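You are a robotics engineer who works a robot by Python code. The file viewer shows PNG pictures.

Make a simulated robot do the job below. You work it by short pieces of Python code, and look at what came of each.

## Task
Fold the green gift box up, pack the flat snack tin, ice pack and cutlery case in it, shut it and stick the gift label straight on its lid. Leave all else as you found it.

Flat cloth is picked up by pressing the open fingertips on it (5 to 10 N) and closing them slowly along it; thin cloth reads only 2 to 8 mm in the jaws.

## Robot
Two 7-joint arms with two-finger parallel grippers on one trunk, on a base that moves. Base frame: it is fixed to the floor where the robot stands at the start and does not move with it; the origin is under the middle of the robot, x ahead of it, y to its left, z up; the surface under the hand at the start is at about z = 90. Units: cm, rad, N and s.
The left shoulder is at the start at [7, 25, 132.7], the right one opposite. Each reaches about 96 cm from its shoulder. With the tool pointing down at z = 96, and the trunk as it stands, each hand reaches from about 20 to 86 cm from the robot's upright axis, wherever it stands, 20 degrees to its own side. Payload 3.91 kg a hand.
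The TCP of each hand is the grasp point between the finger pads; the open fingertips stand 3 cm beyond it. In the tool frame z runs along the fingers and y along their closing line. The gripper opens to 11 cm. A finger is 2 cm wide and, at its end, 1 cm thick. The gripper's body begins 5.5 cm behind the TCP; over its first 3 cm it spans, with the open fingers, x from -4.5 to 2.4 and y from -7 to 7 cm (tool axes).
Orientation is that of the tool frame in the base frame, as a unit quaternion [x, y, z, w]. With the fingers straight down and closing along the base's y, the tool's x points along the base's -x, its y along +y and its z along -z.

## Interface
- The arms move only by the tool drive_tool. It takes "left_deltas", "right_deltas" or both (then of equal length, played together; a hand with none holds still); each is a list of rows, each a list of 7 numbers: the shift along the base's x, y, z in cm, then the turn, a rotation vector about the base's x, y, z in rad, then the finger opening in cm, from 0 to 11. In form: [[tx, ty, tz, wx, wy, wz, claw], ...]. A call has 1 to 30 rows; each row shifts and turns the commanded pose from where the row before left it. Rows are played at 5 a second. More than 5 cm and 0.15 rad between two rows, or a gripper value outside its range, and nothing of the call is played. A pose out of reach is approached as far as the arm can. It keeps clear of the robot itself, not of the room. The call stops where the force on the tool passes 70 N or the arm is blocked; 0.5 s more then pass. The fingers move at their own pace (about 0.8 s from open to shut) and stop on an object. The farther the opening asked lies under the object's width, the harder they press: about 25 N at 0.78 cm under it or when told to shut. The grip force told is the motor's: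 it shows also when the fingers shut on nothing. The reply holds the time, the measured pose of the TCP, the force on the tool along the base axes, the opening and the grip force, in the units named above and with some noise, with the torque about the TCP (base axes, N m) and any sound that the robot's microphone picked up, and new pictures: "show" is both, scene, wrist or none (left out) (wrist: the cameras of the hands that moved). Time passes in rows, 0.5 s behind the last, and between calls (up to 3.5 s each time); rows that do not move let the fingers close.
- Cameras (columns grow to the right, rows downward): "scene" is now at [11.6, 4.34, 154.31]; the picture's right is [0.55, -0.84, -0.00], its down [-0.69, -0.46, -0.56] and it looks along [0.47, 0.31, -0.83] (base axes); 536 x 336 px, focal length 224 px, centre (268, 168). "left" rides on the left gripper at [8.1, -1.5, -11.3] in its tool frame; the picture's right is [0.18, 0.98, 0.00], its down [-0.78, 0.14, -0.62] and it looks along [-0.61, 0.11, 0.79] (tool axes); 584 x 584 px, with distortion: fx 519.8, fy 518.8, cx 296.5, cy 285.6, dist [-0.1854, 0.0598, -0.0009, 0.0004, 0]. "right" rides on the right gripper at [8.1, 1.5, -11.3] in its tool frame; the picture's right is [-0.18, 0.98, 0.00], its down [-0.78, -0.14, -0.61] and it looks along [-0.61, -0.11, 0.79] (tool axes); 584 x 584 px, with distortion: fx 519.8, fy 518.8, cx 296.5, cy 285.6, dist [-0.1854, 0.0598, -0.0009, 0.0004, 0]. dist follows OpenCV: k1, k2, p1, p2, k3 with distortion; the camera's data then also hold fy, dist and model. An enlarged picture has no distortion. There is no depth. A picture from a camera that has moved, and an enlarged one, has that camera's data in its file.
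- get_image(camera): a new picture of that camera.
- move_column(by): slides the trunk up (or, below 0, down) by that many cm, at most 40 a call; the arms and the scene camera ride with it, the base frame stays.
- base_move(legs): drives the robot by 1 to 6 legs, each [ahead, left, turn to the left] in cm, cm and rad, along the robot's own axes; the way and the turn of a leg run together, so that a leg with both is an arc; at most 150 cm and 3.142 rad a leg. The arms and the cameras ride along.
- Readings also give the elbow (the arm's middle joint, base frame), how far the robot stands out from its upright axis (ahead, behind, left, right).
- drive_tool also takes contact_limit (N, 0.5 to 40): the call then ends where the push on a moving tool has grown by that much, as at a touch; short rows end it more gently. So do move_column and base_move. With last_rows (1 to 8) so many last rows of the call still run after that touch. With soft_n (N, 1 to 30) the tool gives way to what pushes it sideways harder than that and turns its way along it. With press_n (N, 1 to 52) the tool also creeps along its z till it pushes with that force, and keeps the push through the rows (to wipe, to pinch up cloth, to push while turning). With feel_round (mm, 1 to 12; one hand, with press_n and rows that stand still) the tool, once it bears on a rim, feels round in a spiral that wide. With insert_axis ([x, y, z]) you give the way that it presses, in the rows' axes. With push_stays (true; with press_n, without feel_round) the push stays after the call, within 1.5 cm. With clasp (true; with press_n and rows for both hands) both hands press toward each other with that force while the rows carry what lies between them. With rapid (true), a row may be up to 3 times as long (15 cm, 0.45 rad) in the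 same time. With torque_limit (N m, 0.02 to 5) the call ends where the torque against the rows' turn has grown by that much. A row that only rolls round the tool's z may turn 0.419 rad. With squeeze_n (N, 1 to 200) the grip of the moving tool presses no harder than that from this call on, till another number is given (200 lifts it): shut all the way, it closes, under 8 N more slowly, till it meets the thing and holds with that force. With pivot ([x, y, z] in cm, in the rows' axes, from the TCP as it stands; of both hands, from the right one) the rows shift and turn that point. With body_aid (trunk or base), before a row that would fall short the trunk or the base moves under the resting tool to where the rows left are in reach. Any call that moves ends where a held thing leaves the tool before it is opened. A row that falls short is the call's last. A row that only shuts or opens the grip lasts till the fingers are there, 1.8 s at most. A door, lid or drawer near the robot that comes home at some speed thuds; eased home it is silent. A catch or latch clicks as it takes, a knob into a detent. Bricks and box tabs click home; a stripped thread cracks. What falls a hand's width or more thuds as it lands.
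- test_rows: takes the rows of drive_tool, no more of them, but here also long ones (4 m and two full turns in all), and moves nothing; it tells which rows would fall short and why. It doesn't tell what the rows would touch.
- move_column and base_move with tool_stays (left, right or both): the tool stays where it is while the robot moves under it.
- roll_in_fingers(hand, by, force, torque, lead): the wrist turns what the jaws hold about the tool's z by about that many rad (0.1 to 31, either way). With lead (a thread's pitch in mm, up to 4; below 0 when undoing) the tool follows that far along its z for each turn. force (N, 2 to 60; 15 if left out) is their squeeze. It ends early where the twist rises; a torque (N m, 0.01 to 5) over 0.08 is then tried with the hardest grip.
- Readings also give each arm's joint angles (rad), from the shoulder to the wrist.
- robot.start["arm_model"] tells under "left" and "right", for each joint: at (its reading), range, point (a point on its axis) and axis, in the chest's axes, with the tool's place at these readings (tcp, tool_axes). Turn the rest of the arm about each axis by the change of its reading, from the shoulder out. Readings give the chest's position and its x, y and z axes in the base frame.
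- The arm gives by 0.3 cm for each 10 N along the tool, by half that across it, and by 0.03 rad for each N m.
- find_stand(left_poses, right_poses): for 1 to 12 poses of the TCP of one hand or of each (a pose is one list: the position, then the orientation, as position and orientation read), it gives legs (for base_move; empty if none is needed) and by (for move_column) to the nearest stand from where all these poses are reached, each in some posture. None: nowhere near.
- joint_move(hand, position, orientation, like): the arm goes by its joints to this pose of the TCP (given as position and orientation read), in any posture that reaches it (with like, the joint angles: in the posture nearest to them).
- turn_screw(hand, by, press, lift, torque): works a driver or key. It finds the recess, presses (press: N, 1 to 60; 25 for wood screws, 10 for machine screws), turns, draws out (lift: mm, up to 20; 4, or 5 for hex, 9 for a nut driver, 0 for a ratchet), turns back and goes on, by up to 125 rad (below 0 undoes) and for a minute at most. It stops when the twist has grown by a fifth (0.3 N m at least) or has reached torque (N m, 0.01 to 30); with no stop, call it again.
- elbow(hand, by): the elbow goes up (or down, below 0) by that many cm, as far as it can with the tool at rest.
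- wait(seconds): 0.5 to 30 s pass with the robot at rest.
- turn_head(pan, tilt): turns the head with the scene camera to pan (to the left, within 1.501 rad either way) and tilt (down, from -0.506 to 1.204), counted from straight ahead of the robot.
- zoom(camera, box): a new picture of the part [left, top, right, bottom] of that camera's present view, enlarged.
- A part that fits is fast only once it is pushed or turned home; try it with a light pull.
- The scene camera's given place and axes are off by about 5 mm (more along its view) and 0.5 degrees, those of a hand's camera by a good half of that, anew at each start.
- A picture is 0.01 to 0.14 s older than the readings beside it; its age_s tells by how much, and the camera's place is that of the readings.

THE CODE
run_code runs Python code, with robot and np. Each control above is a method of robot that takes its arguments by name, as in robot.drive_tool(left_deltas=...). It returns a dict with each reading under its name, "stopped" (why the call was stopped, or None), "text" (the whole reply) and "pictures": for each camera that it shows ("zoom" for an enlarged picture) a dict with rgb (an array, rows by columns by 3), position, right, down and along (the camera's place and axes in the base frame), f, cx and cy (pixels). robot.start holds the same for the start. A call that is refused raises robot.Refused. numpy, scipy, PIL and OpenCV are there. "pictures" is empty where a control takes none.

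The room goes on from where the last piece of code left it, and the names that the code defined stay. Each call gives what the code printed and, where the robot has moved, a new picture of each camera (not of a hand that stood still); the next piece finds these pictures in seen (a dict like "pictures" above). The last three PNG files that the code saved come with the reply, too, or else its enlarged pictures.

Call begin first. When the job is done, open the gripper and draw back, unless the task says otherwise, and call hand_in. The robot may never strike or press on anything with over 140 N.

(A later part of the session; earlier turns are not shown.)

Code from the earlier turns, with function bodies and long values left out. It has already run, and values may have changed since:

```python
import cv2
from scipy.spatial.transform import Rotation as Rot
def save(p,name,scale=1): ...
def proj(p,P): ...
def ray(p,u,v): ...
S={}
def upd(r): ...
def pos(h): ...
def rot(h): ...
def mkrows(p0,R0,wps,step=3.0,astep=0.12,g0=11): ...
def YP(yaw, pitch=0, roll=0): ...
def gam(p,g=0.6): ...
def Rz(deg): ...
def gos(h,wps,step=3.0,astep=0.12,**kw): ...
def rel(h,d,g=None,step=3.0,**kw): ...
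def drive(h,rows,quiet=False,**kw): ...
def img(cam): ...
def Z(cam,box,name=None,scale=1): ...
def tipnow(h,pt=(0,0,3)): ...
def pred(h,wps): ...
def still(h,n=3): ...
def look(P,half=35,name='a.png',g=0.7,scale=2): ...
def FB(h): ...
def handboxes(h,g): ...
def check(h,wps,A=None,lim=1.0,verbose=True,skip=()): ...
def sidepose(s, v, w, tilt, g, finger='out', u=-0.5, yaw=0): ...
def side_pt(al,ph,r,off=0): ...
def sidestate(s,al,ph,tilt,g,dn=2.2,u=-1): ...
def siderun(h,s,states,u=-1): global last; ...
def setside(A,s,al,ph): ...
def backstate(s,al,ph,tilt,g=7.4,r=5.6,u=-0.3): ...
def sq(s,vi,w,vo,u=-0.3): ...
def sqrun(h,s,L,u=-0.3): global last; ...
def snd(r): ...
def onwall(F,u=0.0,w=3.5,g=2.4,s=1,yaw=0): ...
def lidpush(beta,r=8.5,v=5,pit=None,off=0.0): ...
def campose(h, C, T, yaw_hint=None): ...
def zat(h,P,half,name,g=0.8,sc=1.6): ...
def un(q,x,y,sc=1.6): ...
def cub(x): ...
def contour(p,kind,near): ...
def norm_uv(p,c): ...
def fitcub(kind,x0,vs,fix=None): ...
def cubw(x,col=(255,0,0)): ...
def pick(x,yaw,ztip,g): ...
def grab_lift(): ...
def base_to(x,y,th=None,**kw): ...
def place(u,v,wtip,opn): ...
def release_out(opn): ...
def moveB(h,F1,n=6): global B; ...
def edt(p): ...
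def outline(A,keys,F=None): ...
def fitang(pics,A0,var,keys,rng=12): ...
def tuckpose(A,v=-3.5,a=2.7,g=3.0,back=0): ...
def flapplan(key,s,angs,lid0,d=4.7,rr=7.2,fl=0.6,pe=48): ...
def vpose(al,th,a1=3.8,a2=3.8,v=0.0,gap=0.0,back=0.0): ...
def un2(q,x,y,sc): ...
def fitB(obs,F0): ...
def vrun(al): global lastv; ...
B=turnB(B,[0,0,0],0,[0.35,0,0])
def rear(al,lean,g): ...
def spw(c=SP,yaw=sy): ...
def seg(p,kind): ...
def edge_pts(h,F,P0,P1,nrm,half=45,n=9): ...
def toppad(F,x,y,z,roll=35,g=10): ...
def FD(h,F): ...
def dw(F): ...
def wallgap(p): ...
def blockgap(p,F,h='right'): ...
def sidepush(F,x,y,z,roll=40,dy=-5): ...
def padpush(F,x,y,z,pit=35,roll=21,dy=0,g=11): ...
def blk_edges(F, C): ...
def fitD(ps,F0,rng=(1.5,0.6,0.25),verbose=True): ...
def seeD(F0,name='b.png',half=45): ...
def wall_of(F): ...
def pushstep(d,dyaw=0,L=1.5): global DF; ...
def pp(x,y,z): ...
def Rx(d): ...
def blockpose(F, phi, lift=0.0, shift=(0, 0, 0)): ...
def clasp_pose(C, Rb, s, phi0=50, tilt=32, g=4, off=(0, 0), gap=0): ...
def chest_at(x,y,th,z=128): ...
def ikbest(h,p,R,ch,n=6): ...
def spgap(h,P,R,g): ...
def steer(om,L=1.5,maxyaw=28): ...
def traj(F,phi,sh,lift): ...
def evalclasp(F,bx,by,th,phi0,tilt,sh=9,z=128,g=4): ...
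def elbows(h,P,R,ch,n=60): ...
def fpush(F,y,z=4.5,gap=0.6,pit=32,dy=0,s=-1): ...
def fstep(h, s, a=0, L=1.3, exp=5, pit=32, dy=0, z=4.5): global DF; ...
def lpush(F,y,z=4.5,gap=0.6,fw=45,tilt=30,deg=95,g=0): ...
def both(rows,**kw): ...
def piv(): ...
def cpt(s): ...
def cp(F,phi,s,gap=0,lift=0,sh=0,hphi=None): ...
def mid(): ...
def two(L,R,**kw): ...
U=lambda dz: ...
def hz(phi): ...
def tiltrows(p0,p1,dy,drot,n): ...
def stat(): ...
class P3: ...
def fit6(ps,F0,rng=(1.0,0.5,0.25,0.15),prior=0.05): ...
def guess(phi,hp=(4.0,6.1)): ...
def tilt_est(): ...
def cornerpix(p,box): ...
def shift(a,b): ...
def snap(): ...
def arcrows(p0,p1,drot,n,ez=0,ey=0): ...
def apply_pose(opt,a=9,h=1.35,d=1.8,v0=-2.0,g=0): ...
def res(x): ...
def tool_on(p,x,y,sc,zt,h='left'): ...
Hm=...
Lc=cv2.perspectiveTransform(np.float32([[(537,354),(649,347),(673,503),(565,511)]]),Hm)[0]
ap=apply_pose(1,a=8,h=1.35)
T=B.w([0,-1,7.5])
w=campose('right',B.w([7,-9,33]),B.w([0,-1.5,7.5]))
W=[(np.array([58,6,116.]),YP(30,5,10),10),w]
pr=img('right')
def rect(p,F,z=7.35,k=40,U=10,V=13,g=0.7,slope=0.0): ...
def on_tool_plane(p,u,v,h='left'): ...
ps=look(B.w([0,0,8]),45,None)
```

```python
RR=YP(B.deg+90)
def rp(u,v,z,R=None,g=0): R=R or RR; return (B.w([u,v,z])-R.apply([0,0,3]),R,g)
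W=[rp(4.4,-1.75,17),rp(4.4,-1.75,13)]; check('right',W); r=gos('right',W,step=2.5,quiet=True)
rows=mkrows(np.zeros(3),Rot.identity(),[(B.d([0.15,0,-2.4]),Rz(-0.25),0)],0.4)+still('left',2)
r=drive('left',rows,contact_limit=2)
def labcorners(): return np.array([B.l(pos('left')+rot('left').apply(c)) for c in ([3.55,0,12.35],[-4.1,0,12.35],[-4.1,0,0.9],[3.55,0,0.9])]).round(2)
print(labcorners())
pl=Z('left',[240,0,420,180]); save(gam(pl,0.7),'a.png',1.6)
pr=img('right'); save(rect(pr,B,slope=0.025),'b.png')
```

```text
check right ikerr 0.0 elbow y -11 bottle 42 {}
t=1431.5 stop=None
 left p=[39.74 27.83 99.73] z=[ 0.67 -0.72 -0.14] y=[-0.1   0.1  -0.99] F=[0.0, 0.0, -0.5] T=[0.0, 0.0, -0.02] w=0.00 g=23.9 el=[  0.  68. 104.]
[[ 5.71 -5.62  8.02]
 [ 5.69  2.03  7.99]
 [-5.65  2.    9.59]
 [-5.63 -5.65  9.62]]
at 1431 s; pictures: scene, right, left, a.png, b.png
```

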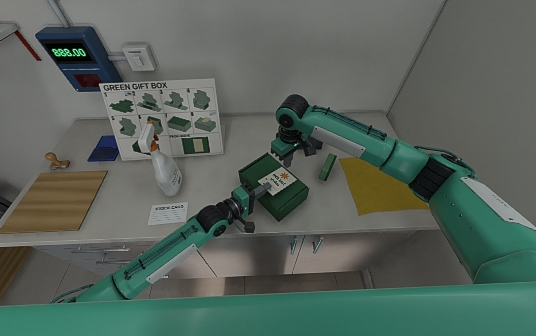

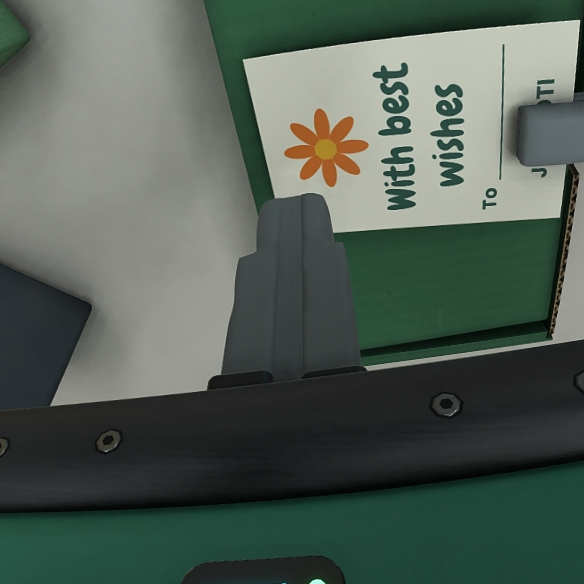

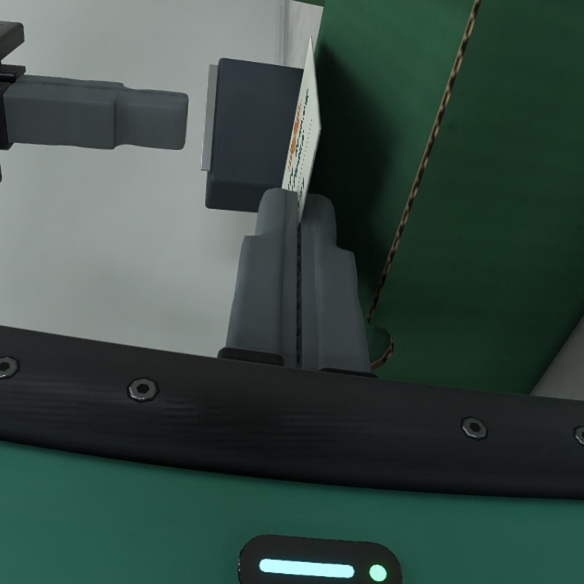

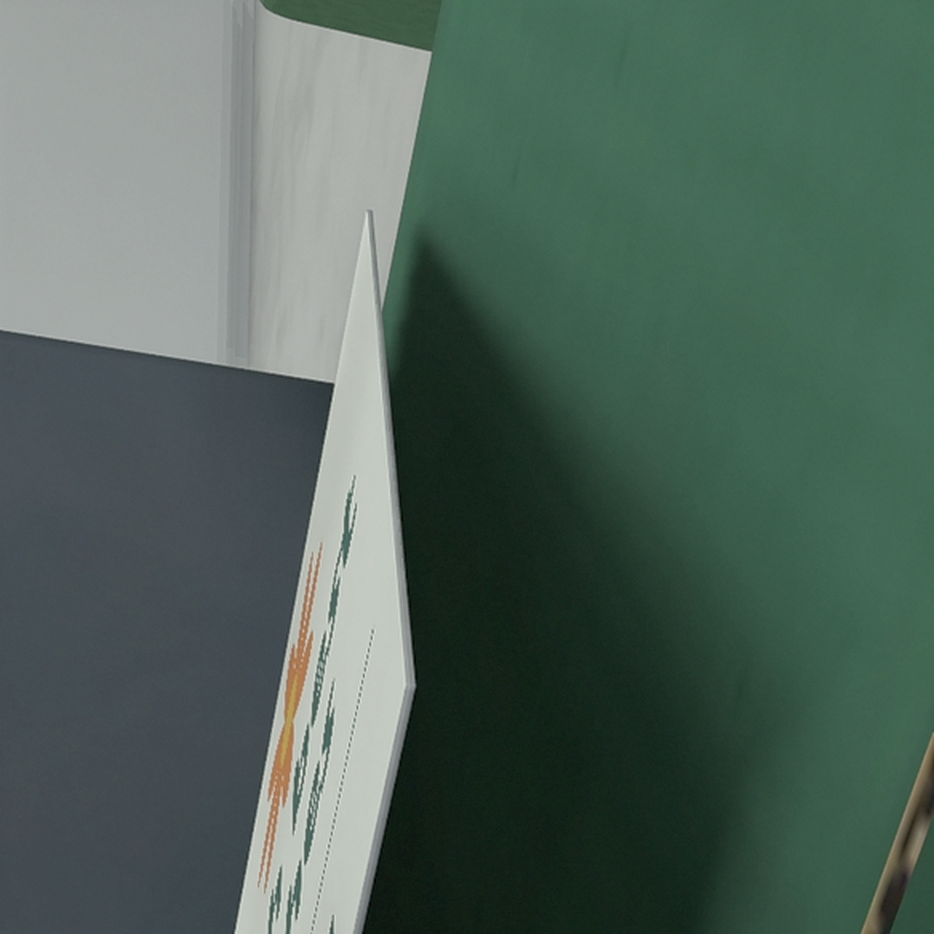

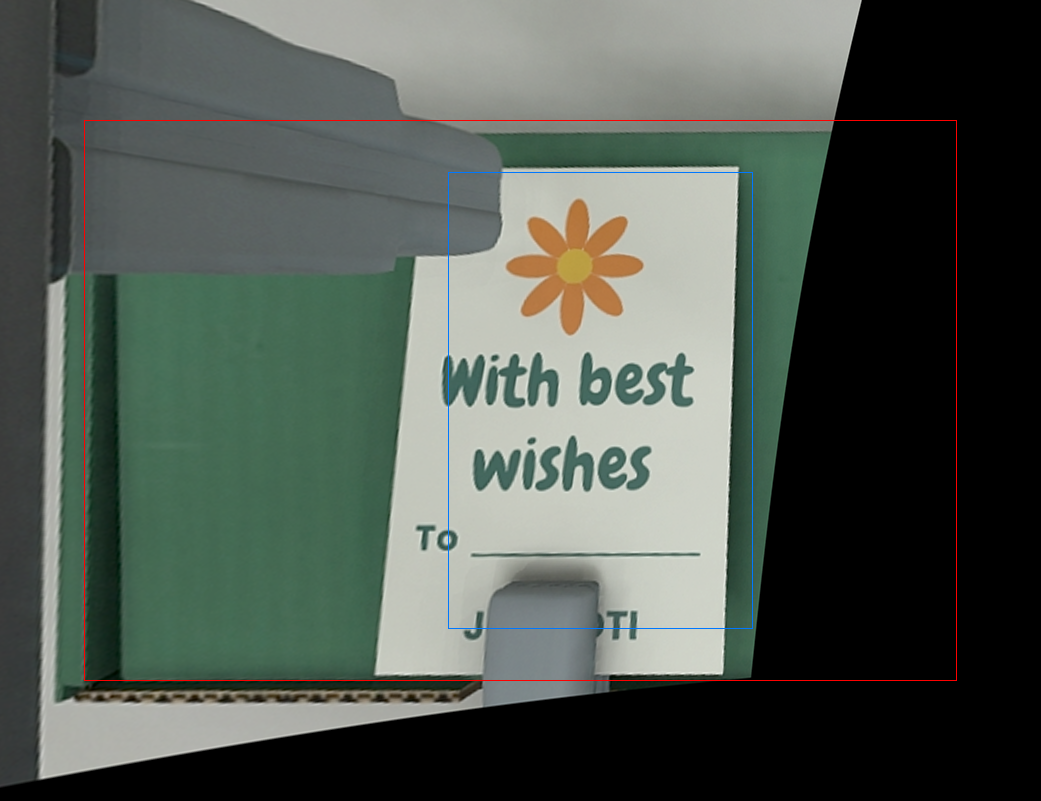

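```python
r=drive('left',[list(B.d([-0.15,0,0]))+[0,0,0,0]]*2+[[0,0,-0.12,0,0,0,0]]*4+still('left',3),contact_limit=2)
print(labcorners(),S.get('left_mean force'))
pl=Z('left',[240,0,420,180]); save(gam(pl,0.7),'a.png',1.6)
pr=img('right'); save(rect(pr,B,slope=0.025),'b.png')
```

```text
t=1433.4 stop=None
 left p=[39.42 28.23 99.3 ] z=[ 0.67 -0.72 -0.14] y=[-0.1   0.1  -0.99] F=[-0.1, -0.5, 0.5] T=[0.02, -0.01, 0.0] w=0.00 g=23.8 el=[  0.  68. 105.]
[[ 5.2  -5.58  7.59]
 [ 5.18  2.07  7.56]
 [-6.16  2.04  9.16]
 [-6.14 -5.61  9.19]] [0.07, 0.18, 0.0]
at 1433 s; pictures: scene, left, a.png, b.png
```

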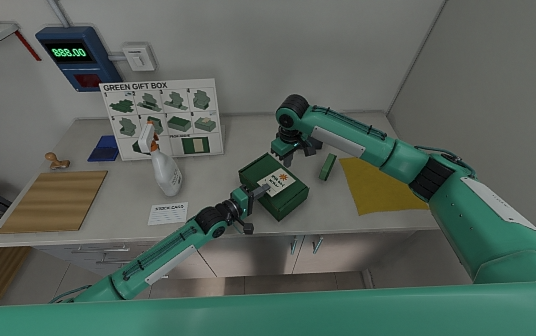

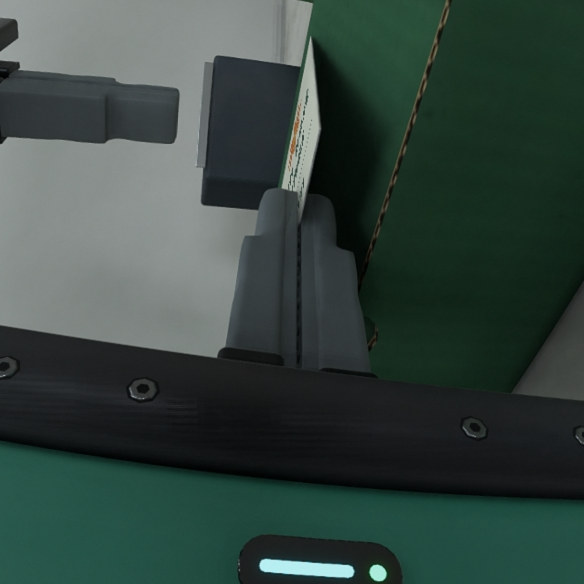

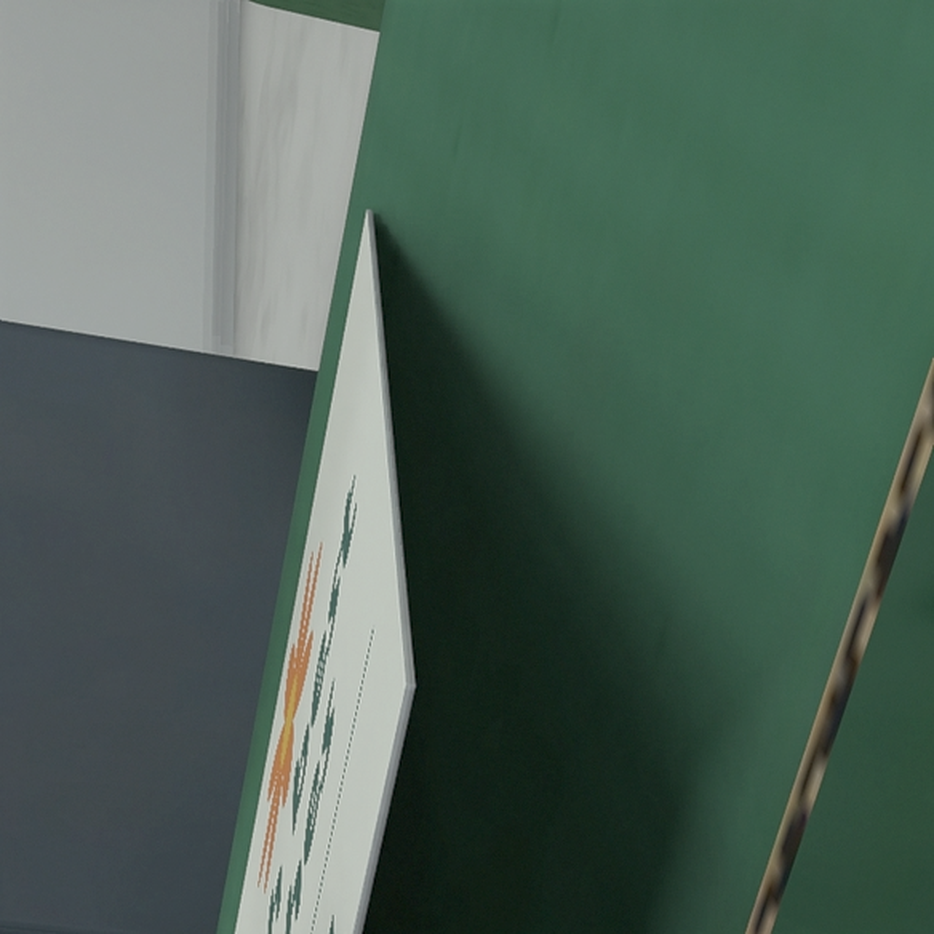

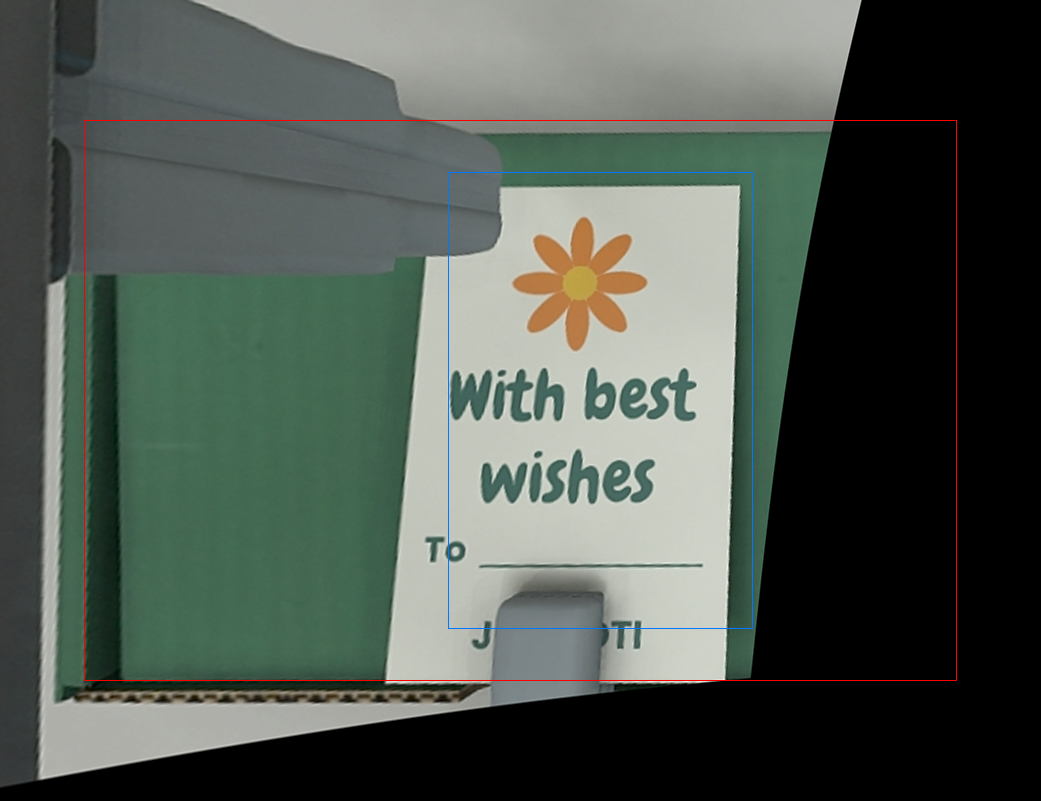

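```python
r=drive('left',[list(B.d([0.08,0,-0.08]))+[0,0,0,0]]+still('left',2),quiet=True); print(labcorners()[[0,2]],S['left_wrist_force'])
r=gos('right',[rp(4.2,-1.7,9.0)],step=1.5,quiet=True)
r=gos('right',[rp(4.2,-1.7,7.3)],step=0.1,contact_limit=2); print(B.l(tipnow('right')).round(2),S['left_wrist_force'])
r=upd(robot.wait(seconds=0.6)); print(S['right_mean force'],S['left_mean force'])
pl=Z('left',[240,0,420,180]); save(gam(pl,0.7),'a.png',1.6)
pr=img('right'); save(rect(pr,B,slope=0.025),'b.png')
```

```text
[[ 5.38 -5.81  7.57]
 [-5.92  1.91  9.1 ]] [0.5, 0.5, 1.5]
t=1438.6 stop=stopped in row 13 (right hand): the force on the tool changed by as much as was asked; the commanded pose now lies on the row's line, as far along as the tool got
 right p=[ 47.35  20.32 100.96] z=[-0. -0. -1.] y=[-0.67  0.74 -0.  ] F=[0.3, -0.4, 0.5] T=[-0.02, -0.04, -0.03] w=0.00 g=18.8 el=[ 29. -12. 119.]
[ 4.15 -1.64  7.96] [-0.2, 0.2, 1.2]
[-0.13, -0.55, 0.64] [-0.25, 0.28, 0.93]
at 1439 s; pictures: scene, right, a.png, b.png
```

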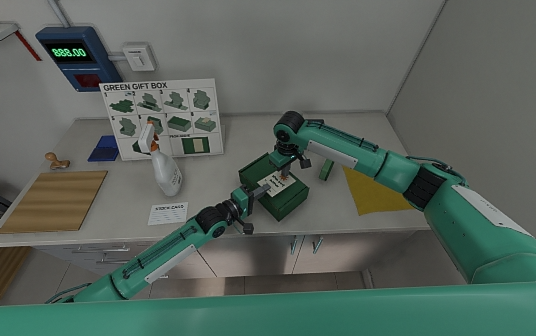

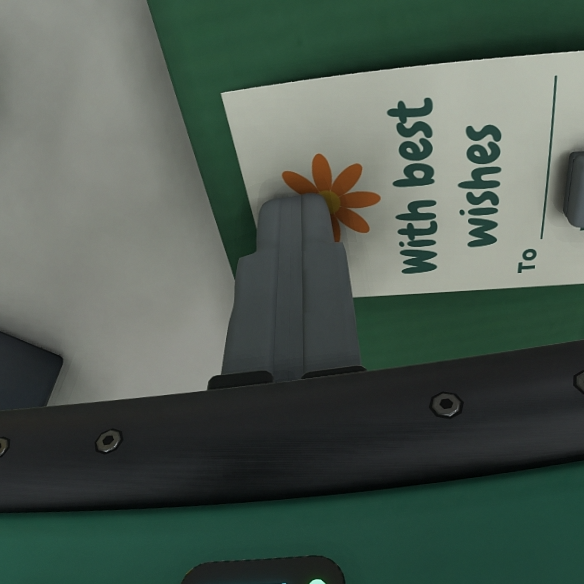

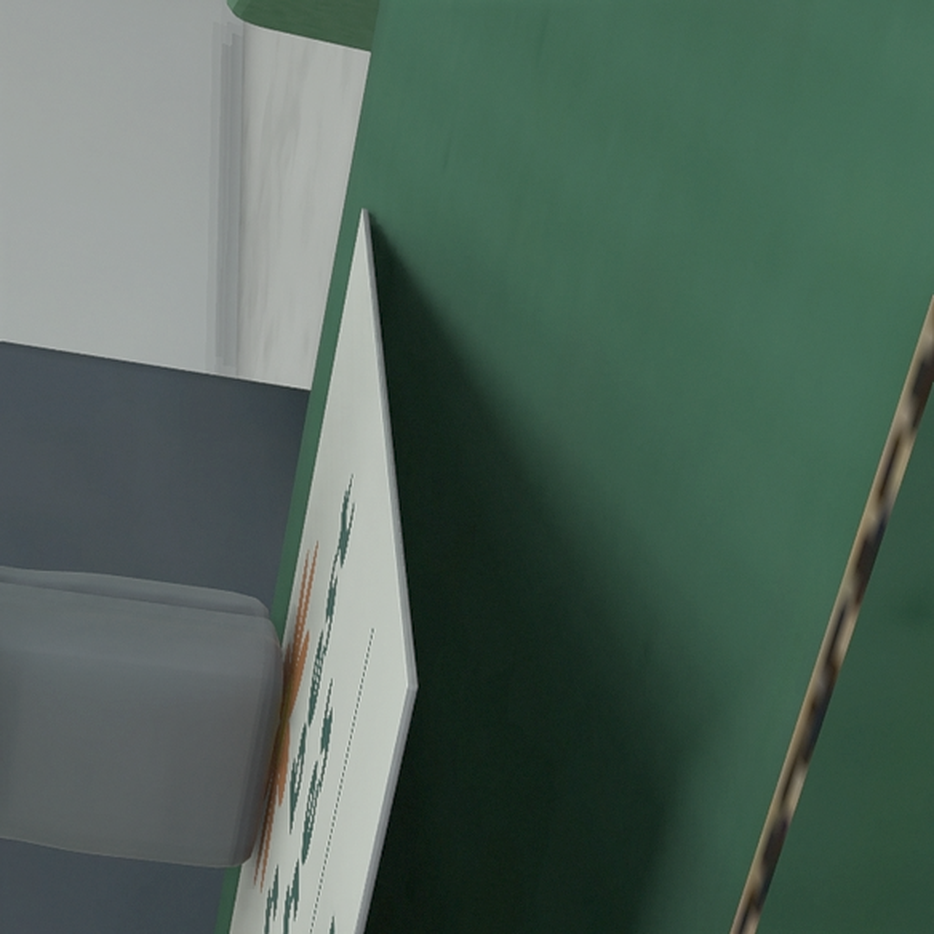

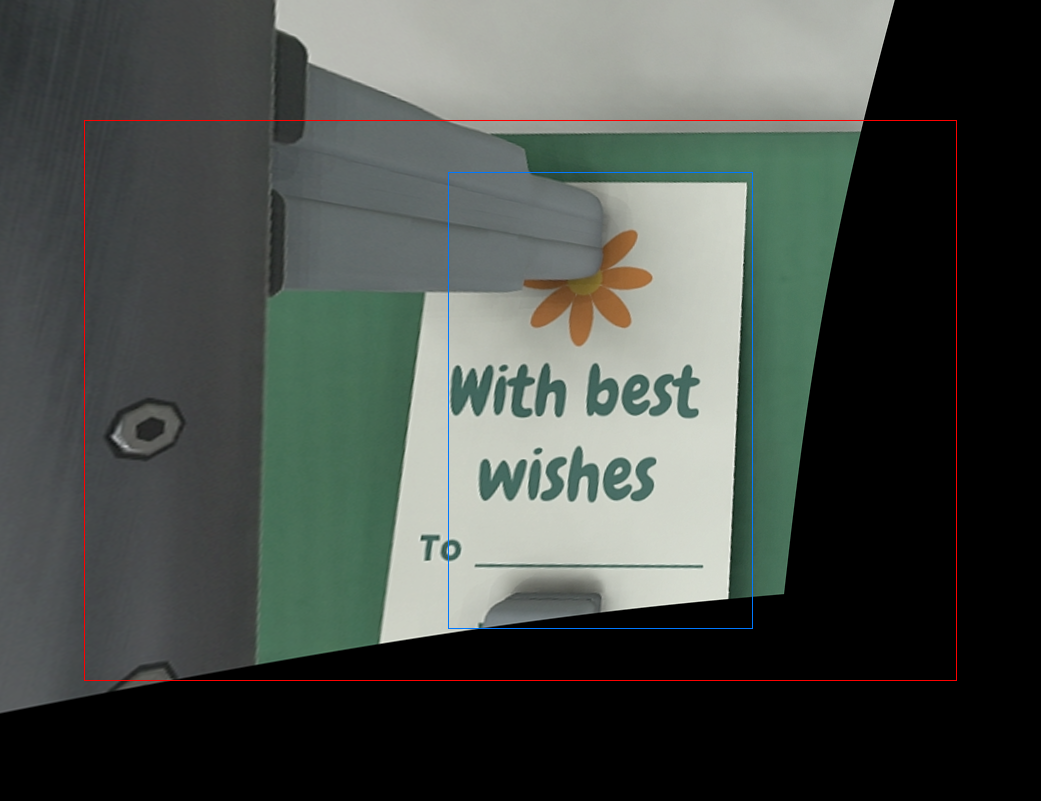

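```python
r=drive('right',still('right',5),press_n=4,push_stays=True); print(S['left_wrist_force'])
r=drive('left',[[0,0,0,0,0,0,0.55]]*4); print(S['right_wrist_force'])
zt=rot('left').apply([0,0,1])
r=rel('left',-zt*1.2,g=0.55,step=0.2,contact_limit=4); print(S['right_wrist_force'])
pl=Z('left',[220,0,440,260]); save(gam(pl,0.7),'a.png',1.6)
pr=img('right'); save(rect(pr,B,slope=0.025),'b.png')
```

```text
t=1440.4 stop=None
 right p=[ 47.35  20.34 100.91] z=[-0. -0. -1.] y=[-0.67  0.74  0.  ] F=[-0.3, -1.0, 3.9] T=[-0.01, 0.03, 0.05] w=0.00 g=18.8 el=[ 29. -12. 119.]
[0.1, 0.5, 0.3]
t=1441.6 stop=None
 left p=[39.45 28.01 99.25] z=[ 0.67 -0.73 -0.14] y=[-0.1   0.1  -0.99] F=[-0.5, -0.8, -0.5] T=[0.01, 0.0, 0.01] w=0.60 g=0.0 el=[  0.  68. 105.]
[-0.9, 0.1, 3.6]
t=1443.2 stop=None
 left p=[38.69 28.98 99.46] z=[ 0.67 -0.73 -0.14] y=[-0.1   0.1  -0.99] F=[-0.9, -1.0, -1.2] T=[0.02, 0.0, -0.06] w=0.65 g=0.9 el=[ -0.  69. 105.]
[-0.3, -1.0, 3.7]
at 1443 s; pictures: scene, left, a.png, b.png
```

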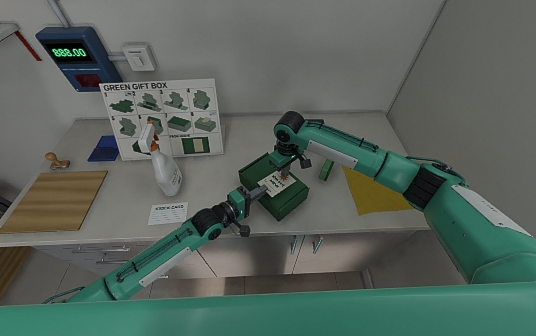

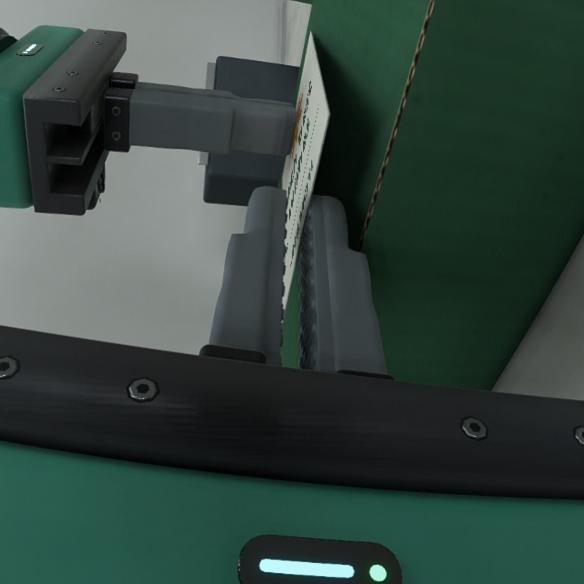

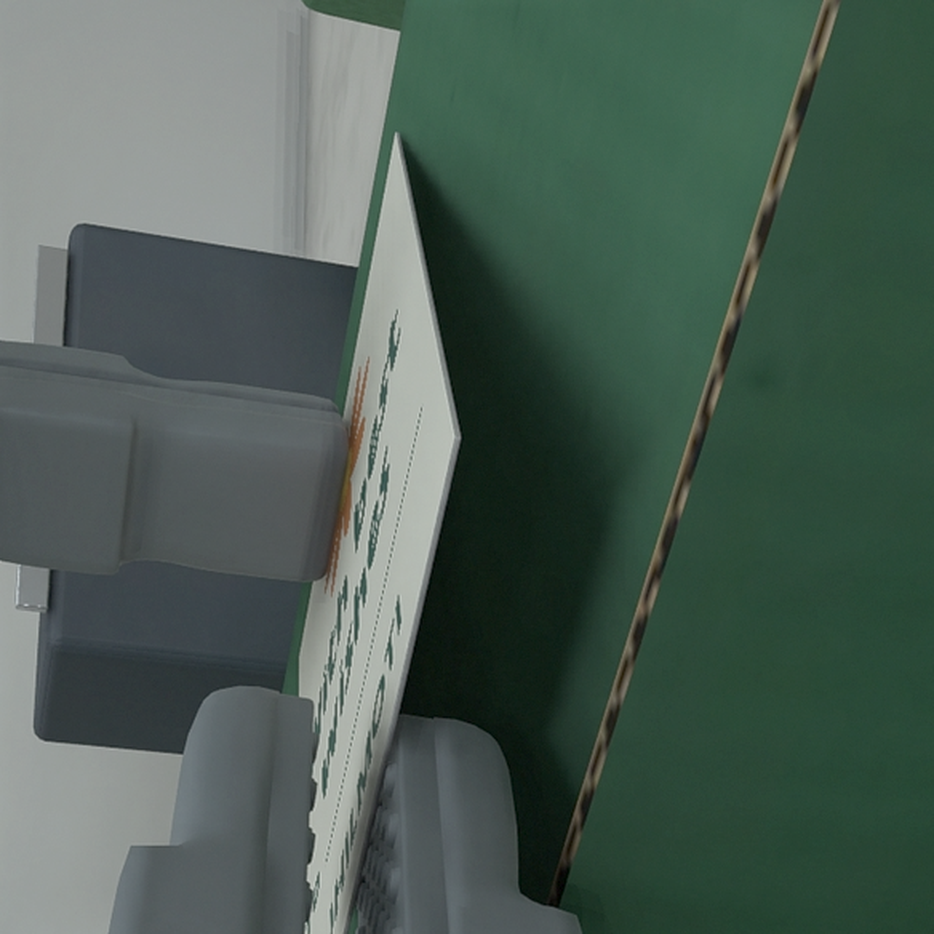

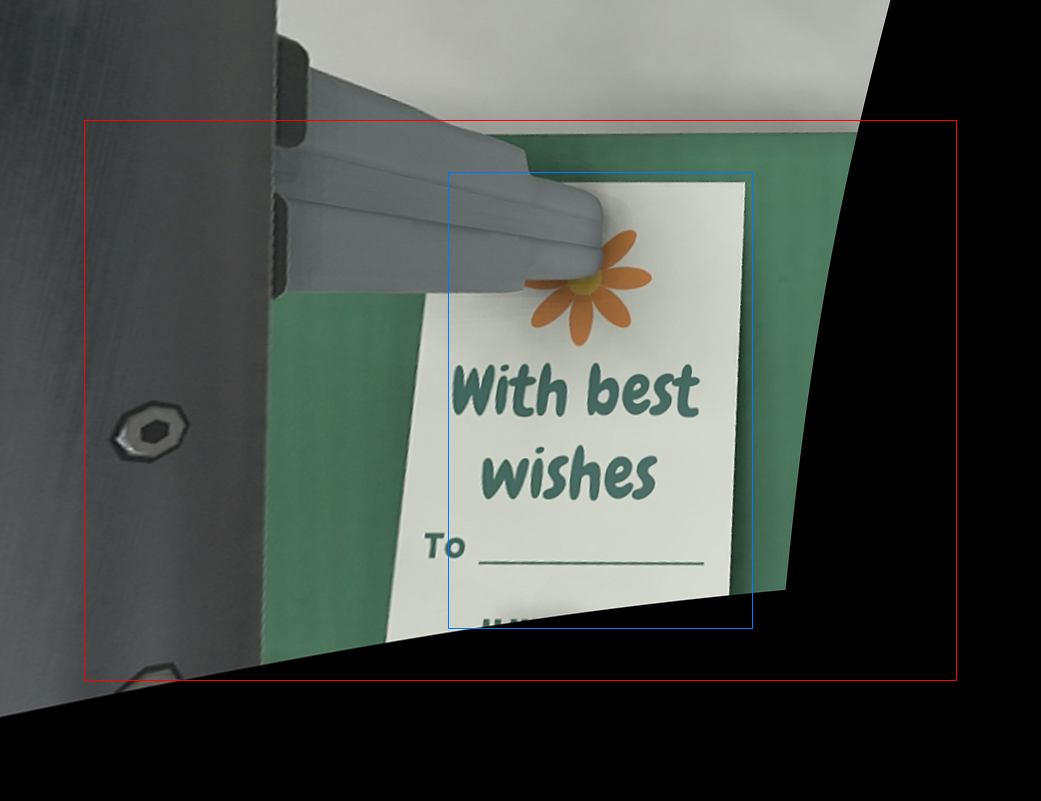

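```python
r=rel('left',-zt*2.2,g=0.55,step=0.2,contact_limit=4); print(S['right_wrist_force'],B.l(tipnow('right')).round(2))
pl=Z('left',[220,0,440,260]); save(gam(pl,0.7),'a.png',1.6)
pr=img('right'); save(rect(pr,B,slope=0.025),'b.png')
ps=look(B.w([0,0,8]),45,None); save(rect(ps,B,slope=0.025),'c.png')
```

```text
t=1445.9 stop=None
 left p=[37.33 30.86 99.77] z=[ 0.67 -0.73 -0.14] y=[-0.1   0.1  -0.99] F=[0.0, 0.1, 0.0] T=[0.0, 0.0, -0.02] w=0.61 g=0.0 el=[ -2.  71. 106.]
[0.1, -0.4, 3.4] [ 4.13 -1.58  7.56]
at 1446 s; pictures: scene, left, a.png, b.png, c.png
```

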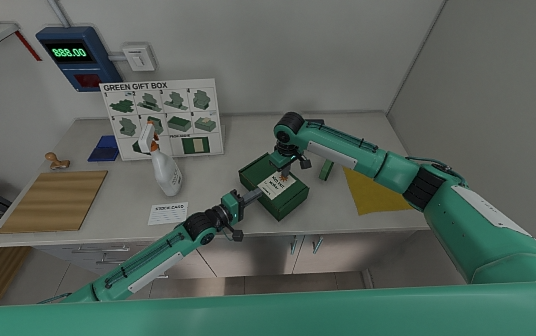

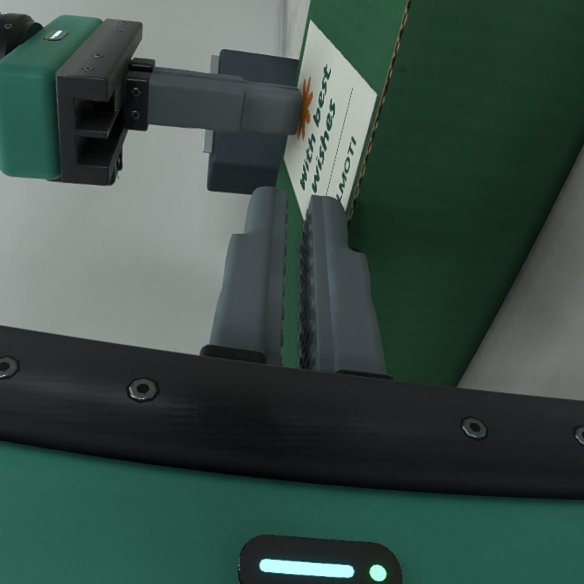

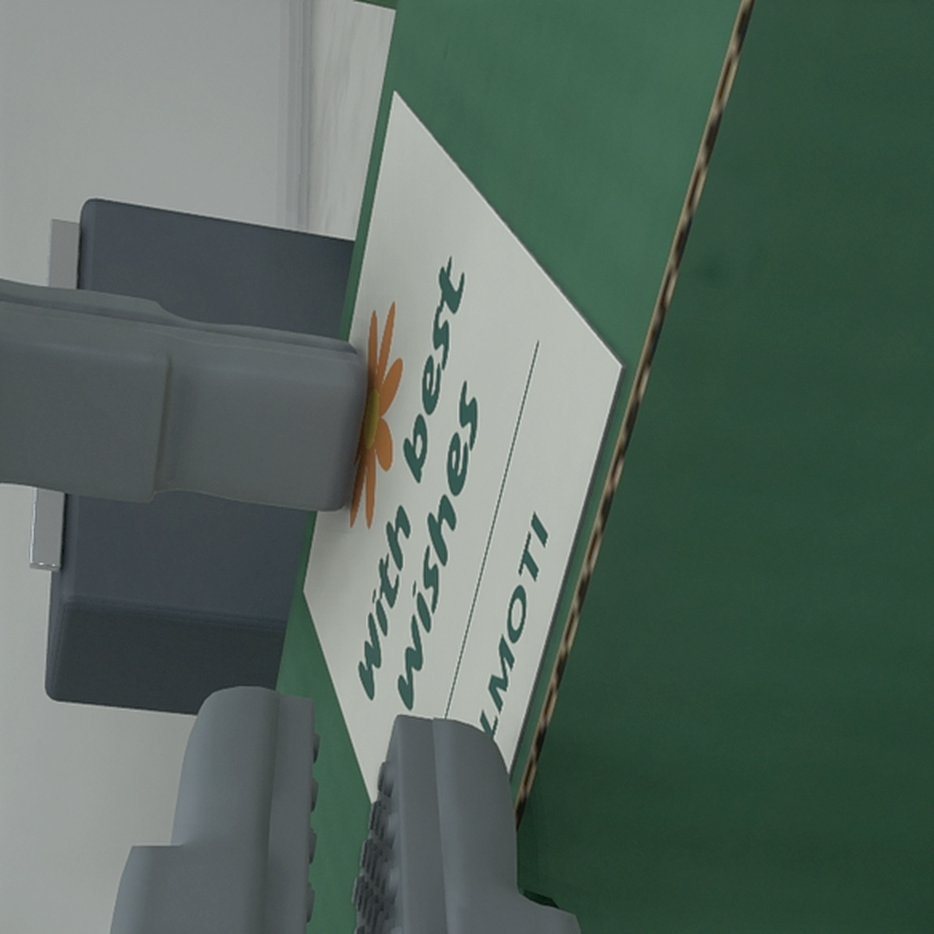

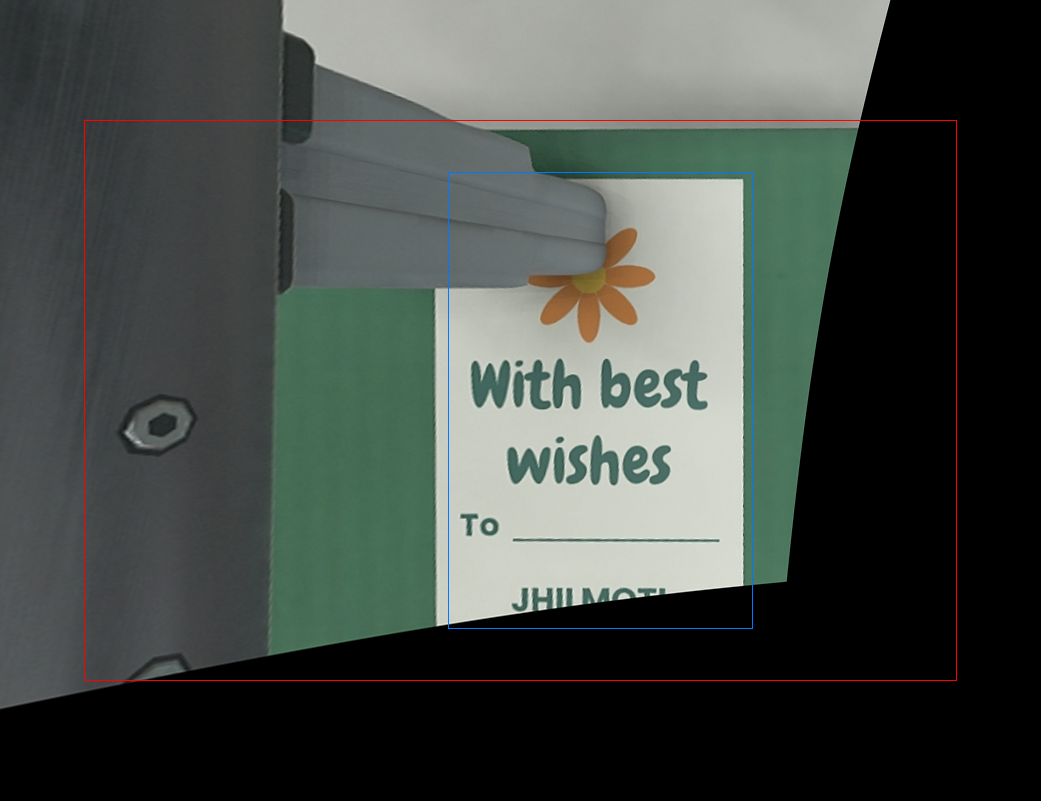

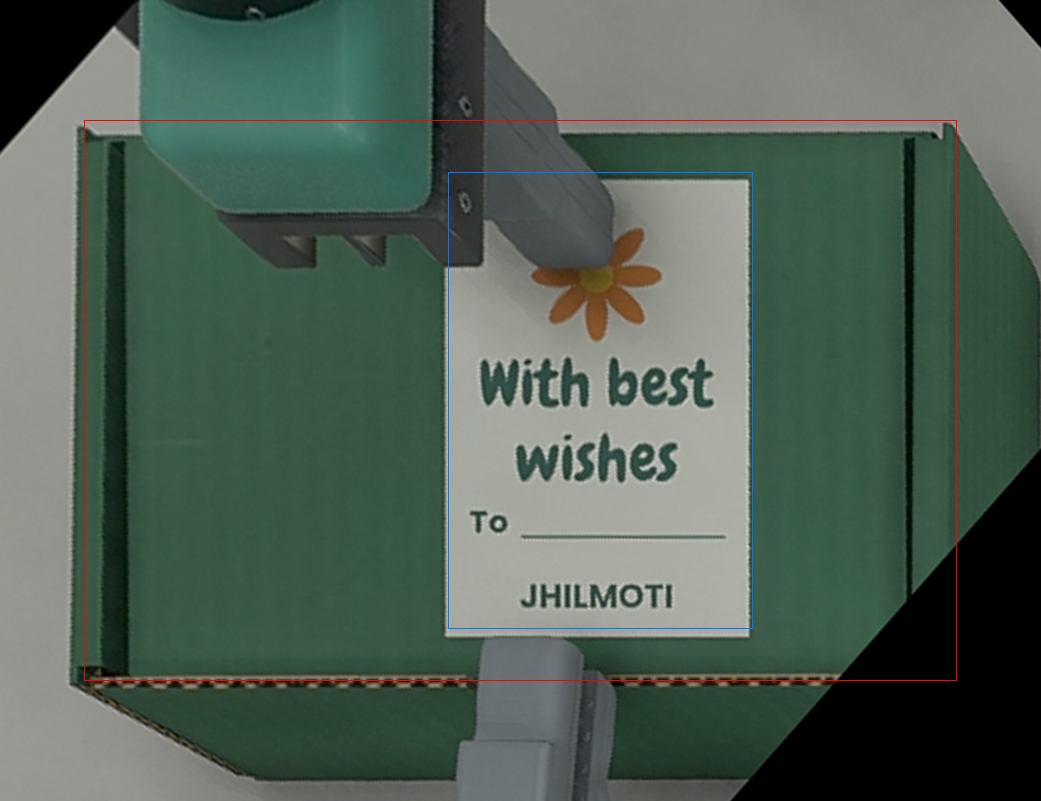

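```python
r=rel('left',-zt*7+[0,0,2],g=0.55,step=1.5,quiet=True)
r=drive('right',still('right',6),press_n=10); print(B.l(tipnow('right')).round(2))
def dab(u,v,n=10):
    t=B.l(tipnow('right')); zl=7.45+0.025*u
    gos('right',[rp(t[0],t[1],t[2]+1.2)],step=0.8,quiet=True)
    r=gos('right',[rp(u,v,zl+0.9),rp(u,v,zl+0.15)],step=1.2,quiet=True)
    r=drive('right',still('right',7),press_n=n,quiet=True)
    print((u,v),B.l(tipnow('right')).round(2),np.round(S['right_wrist_force'],1),r['stopped'],'SOUND '+r['text'] if 'sound' in r['text'] else '')
    return r
dab(0,-1.8); dab(-4.4,-1.8)
ps=look(B.w([0,0,8]),45,None); save(rect(ps,B,slope=0.025),'c.png')
```

```text
t=1449.1 stop=None
 right p=[ 47.38  20.38 100.53] z=[-0. -0. -1.] y=[-0.68  0.73 -0.  ] F=[-2.5, -2.1, 9.2] T=[-0.08, 0.04, 0.0] w=0.00 g=18.8 el=[ 28. -12. 119.]
[ 4.13 -1.57  7.53]
(0, -1.8) [ 0.1  -1.7   7.48] [-0.3 -0.4  8.3] None 
(-4.4, -1.8) [-4.5  -1.91  7.36] [-1.2 -0.9  8.5] None
at 1458 s; pictures: scene, right, left, c.png
```

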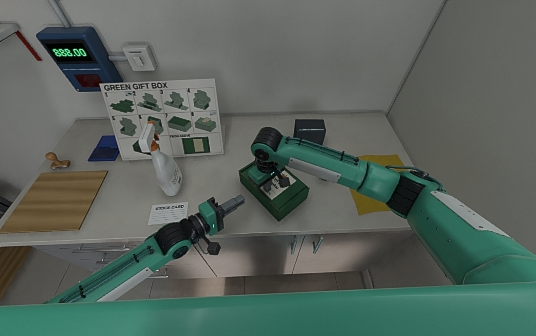

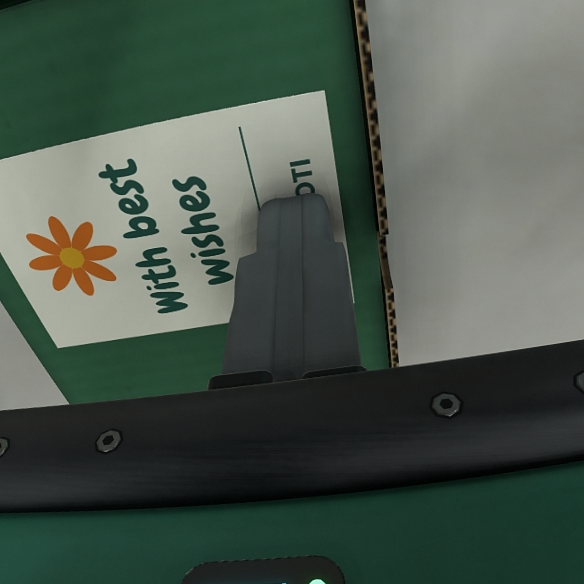

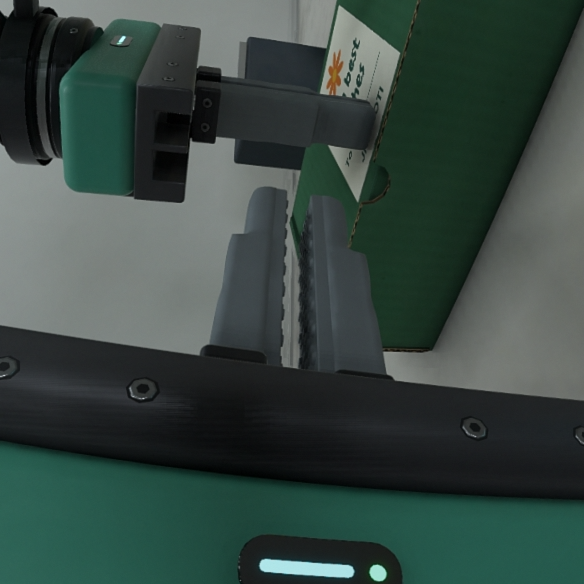

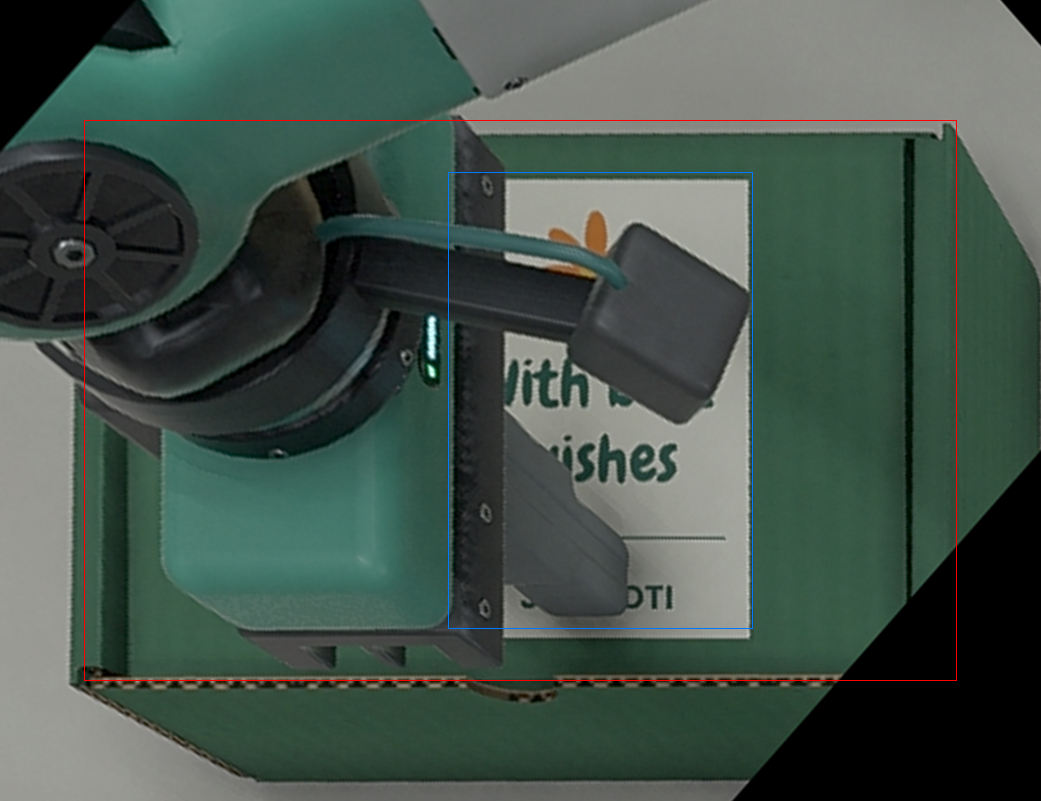

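```python
for u,v_ in [(-4.6,0.7),(-1.7,0.7),(1.3,0.7),(4.2,0.7),(4.2,-4.3),(1.3,-4.3),(-1.7,-4.3),(-4.6,-4.3),(-2.2,-1.8),(2.0,-1.8)]:
    r=dab(u,v_,13)
    if r['bad']: break
t=B.l(tipnow('right')); gos('right',[rp(t[0],t[1],t[2]+1.5)],step=0.8,quiet=True)
ps=look(B.w([0,0,8]),45,None); save(rect(ps,B,slope=0.025),'c.png')
```

```text
(-4.6, 0.7) [-4.51  0.67  7.19] [-2.9 -2.2 12.7] None 
(-1.7, 0.7) [-1.65  0.72  7.24] [-1.6 -2.9 12.3] None 
(1.3, 0.7) [1.37 0.81 7.42] [-2.1 -2.7 12. ] None 
(4.2, 0.7) [4.3  0.71 7.43] [ 0.7 -2.2 11.7] None 
(4.2, -4.3) [ 4.2  -4.44  7.48] [-1.4 -1.6 13. ] None 
(1.3, -4.3) [ 1.19 -4.26  7.42] [-1.5 -1.7 13.7] None 
(-1.7, -4.3) [-1.8  -4.41  7.43] [-0.9 -1.4 11.2] None 
(-4.6, -4.3) [-4.48 -4.43  7.25] [-2.3 -1.8 12.9] None 
(-2.2, -1.8) [-2.18 -1.9   7.34] [-1.4 -1.4 12.4] None 
(2.0, -1.8) [ 2.02 -1.8   7.48] [-2.1 -1.1 11.5] None
at 1495 s; pictures: scene, right, c.png
```

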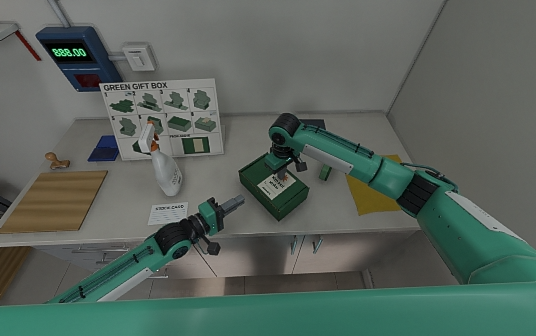

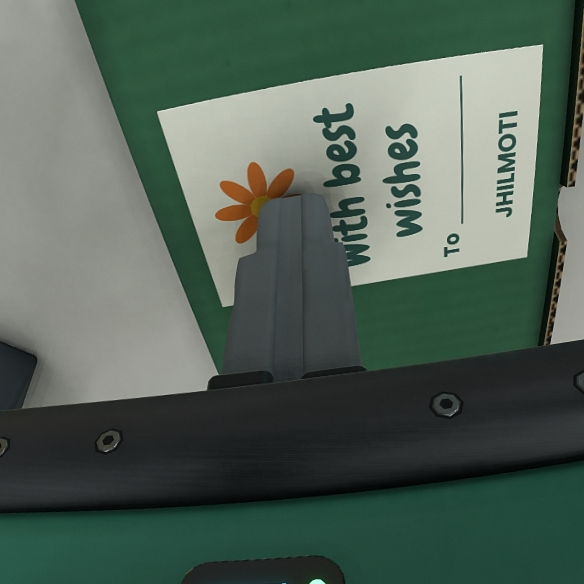

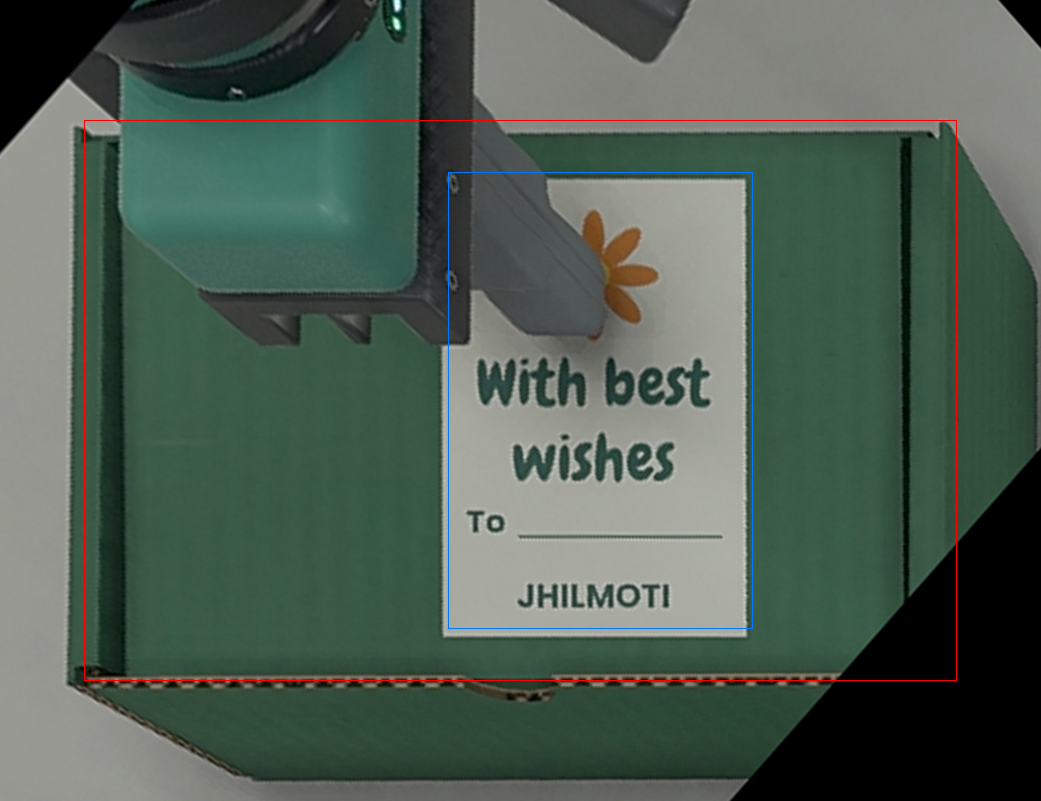

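```python
dab(0,-1.6,5)
r=drive('right',[list(B.d([0,-0.15,0]))+[0,0,0,0]]*6+still('right',1),press_n=5); print(FB('right'),B.l(tipnow('right')).round(2))
ps=look(B.w([0,0,8]),45,None); save(rect(ps,B,slope=0.025),'c.png')
```

```text
(0, -1.6) [-0.11 -1.54  7.41] [1.7 0.9 2.7] None 
t=1500.1 stop=None
 right p=[ 43.75  22.78 100.39] z=[ 0.01 -0.01 -1.  ] y=[-0.68  0.73 -0.01] F=[2.4, 1.7, 4.5] T=[0.01, -0.06, -0.02] w=0.00 g=19.2 el=[ 27. -10. 116.]
[0.38 2.92 4.5 ] [-0.06 -2.58  7.39]
at 1500 s; pictures: scene, right, c.png
```

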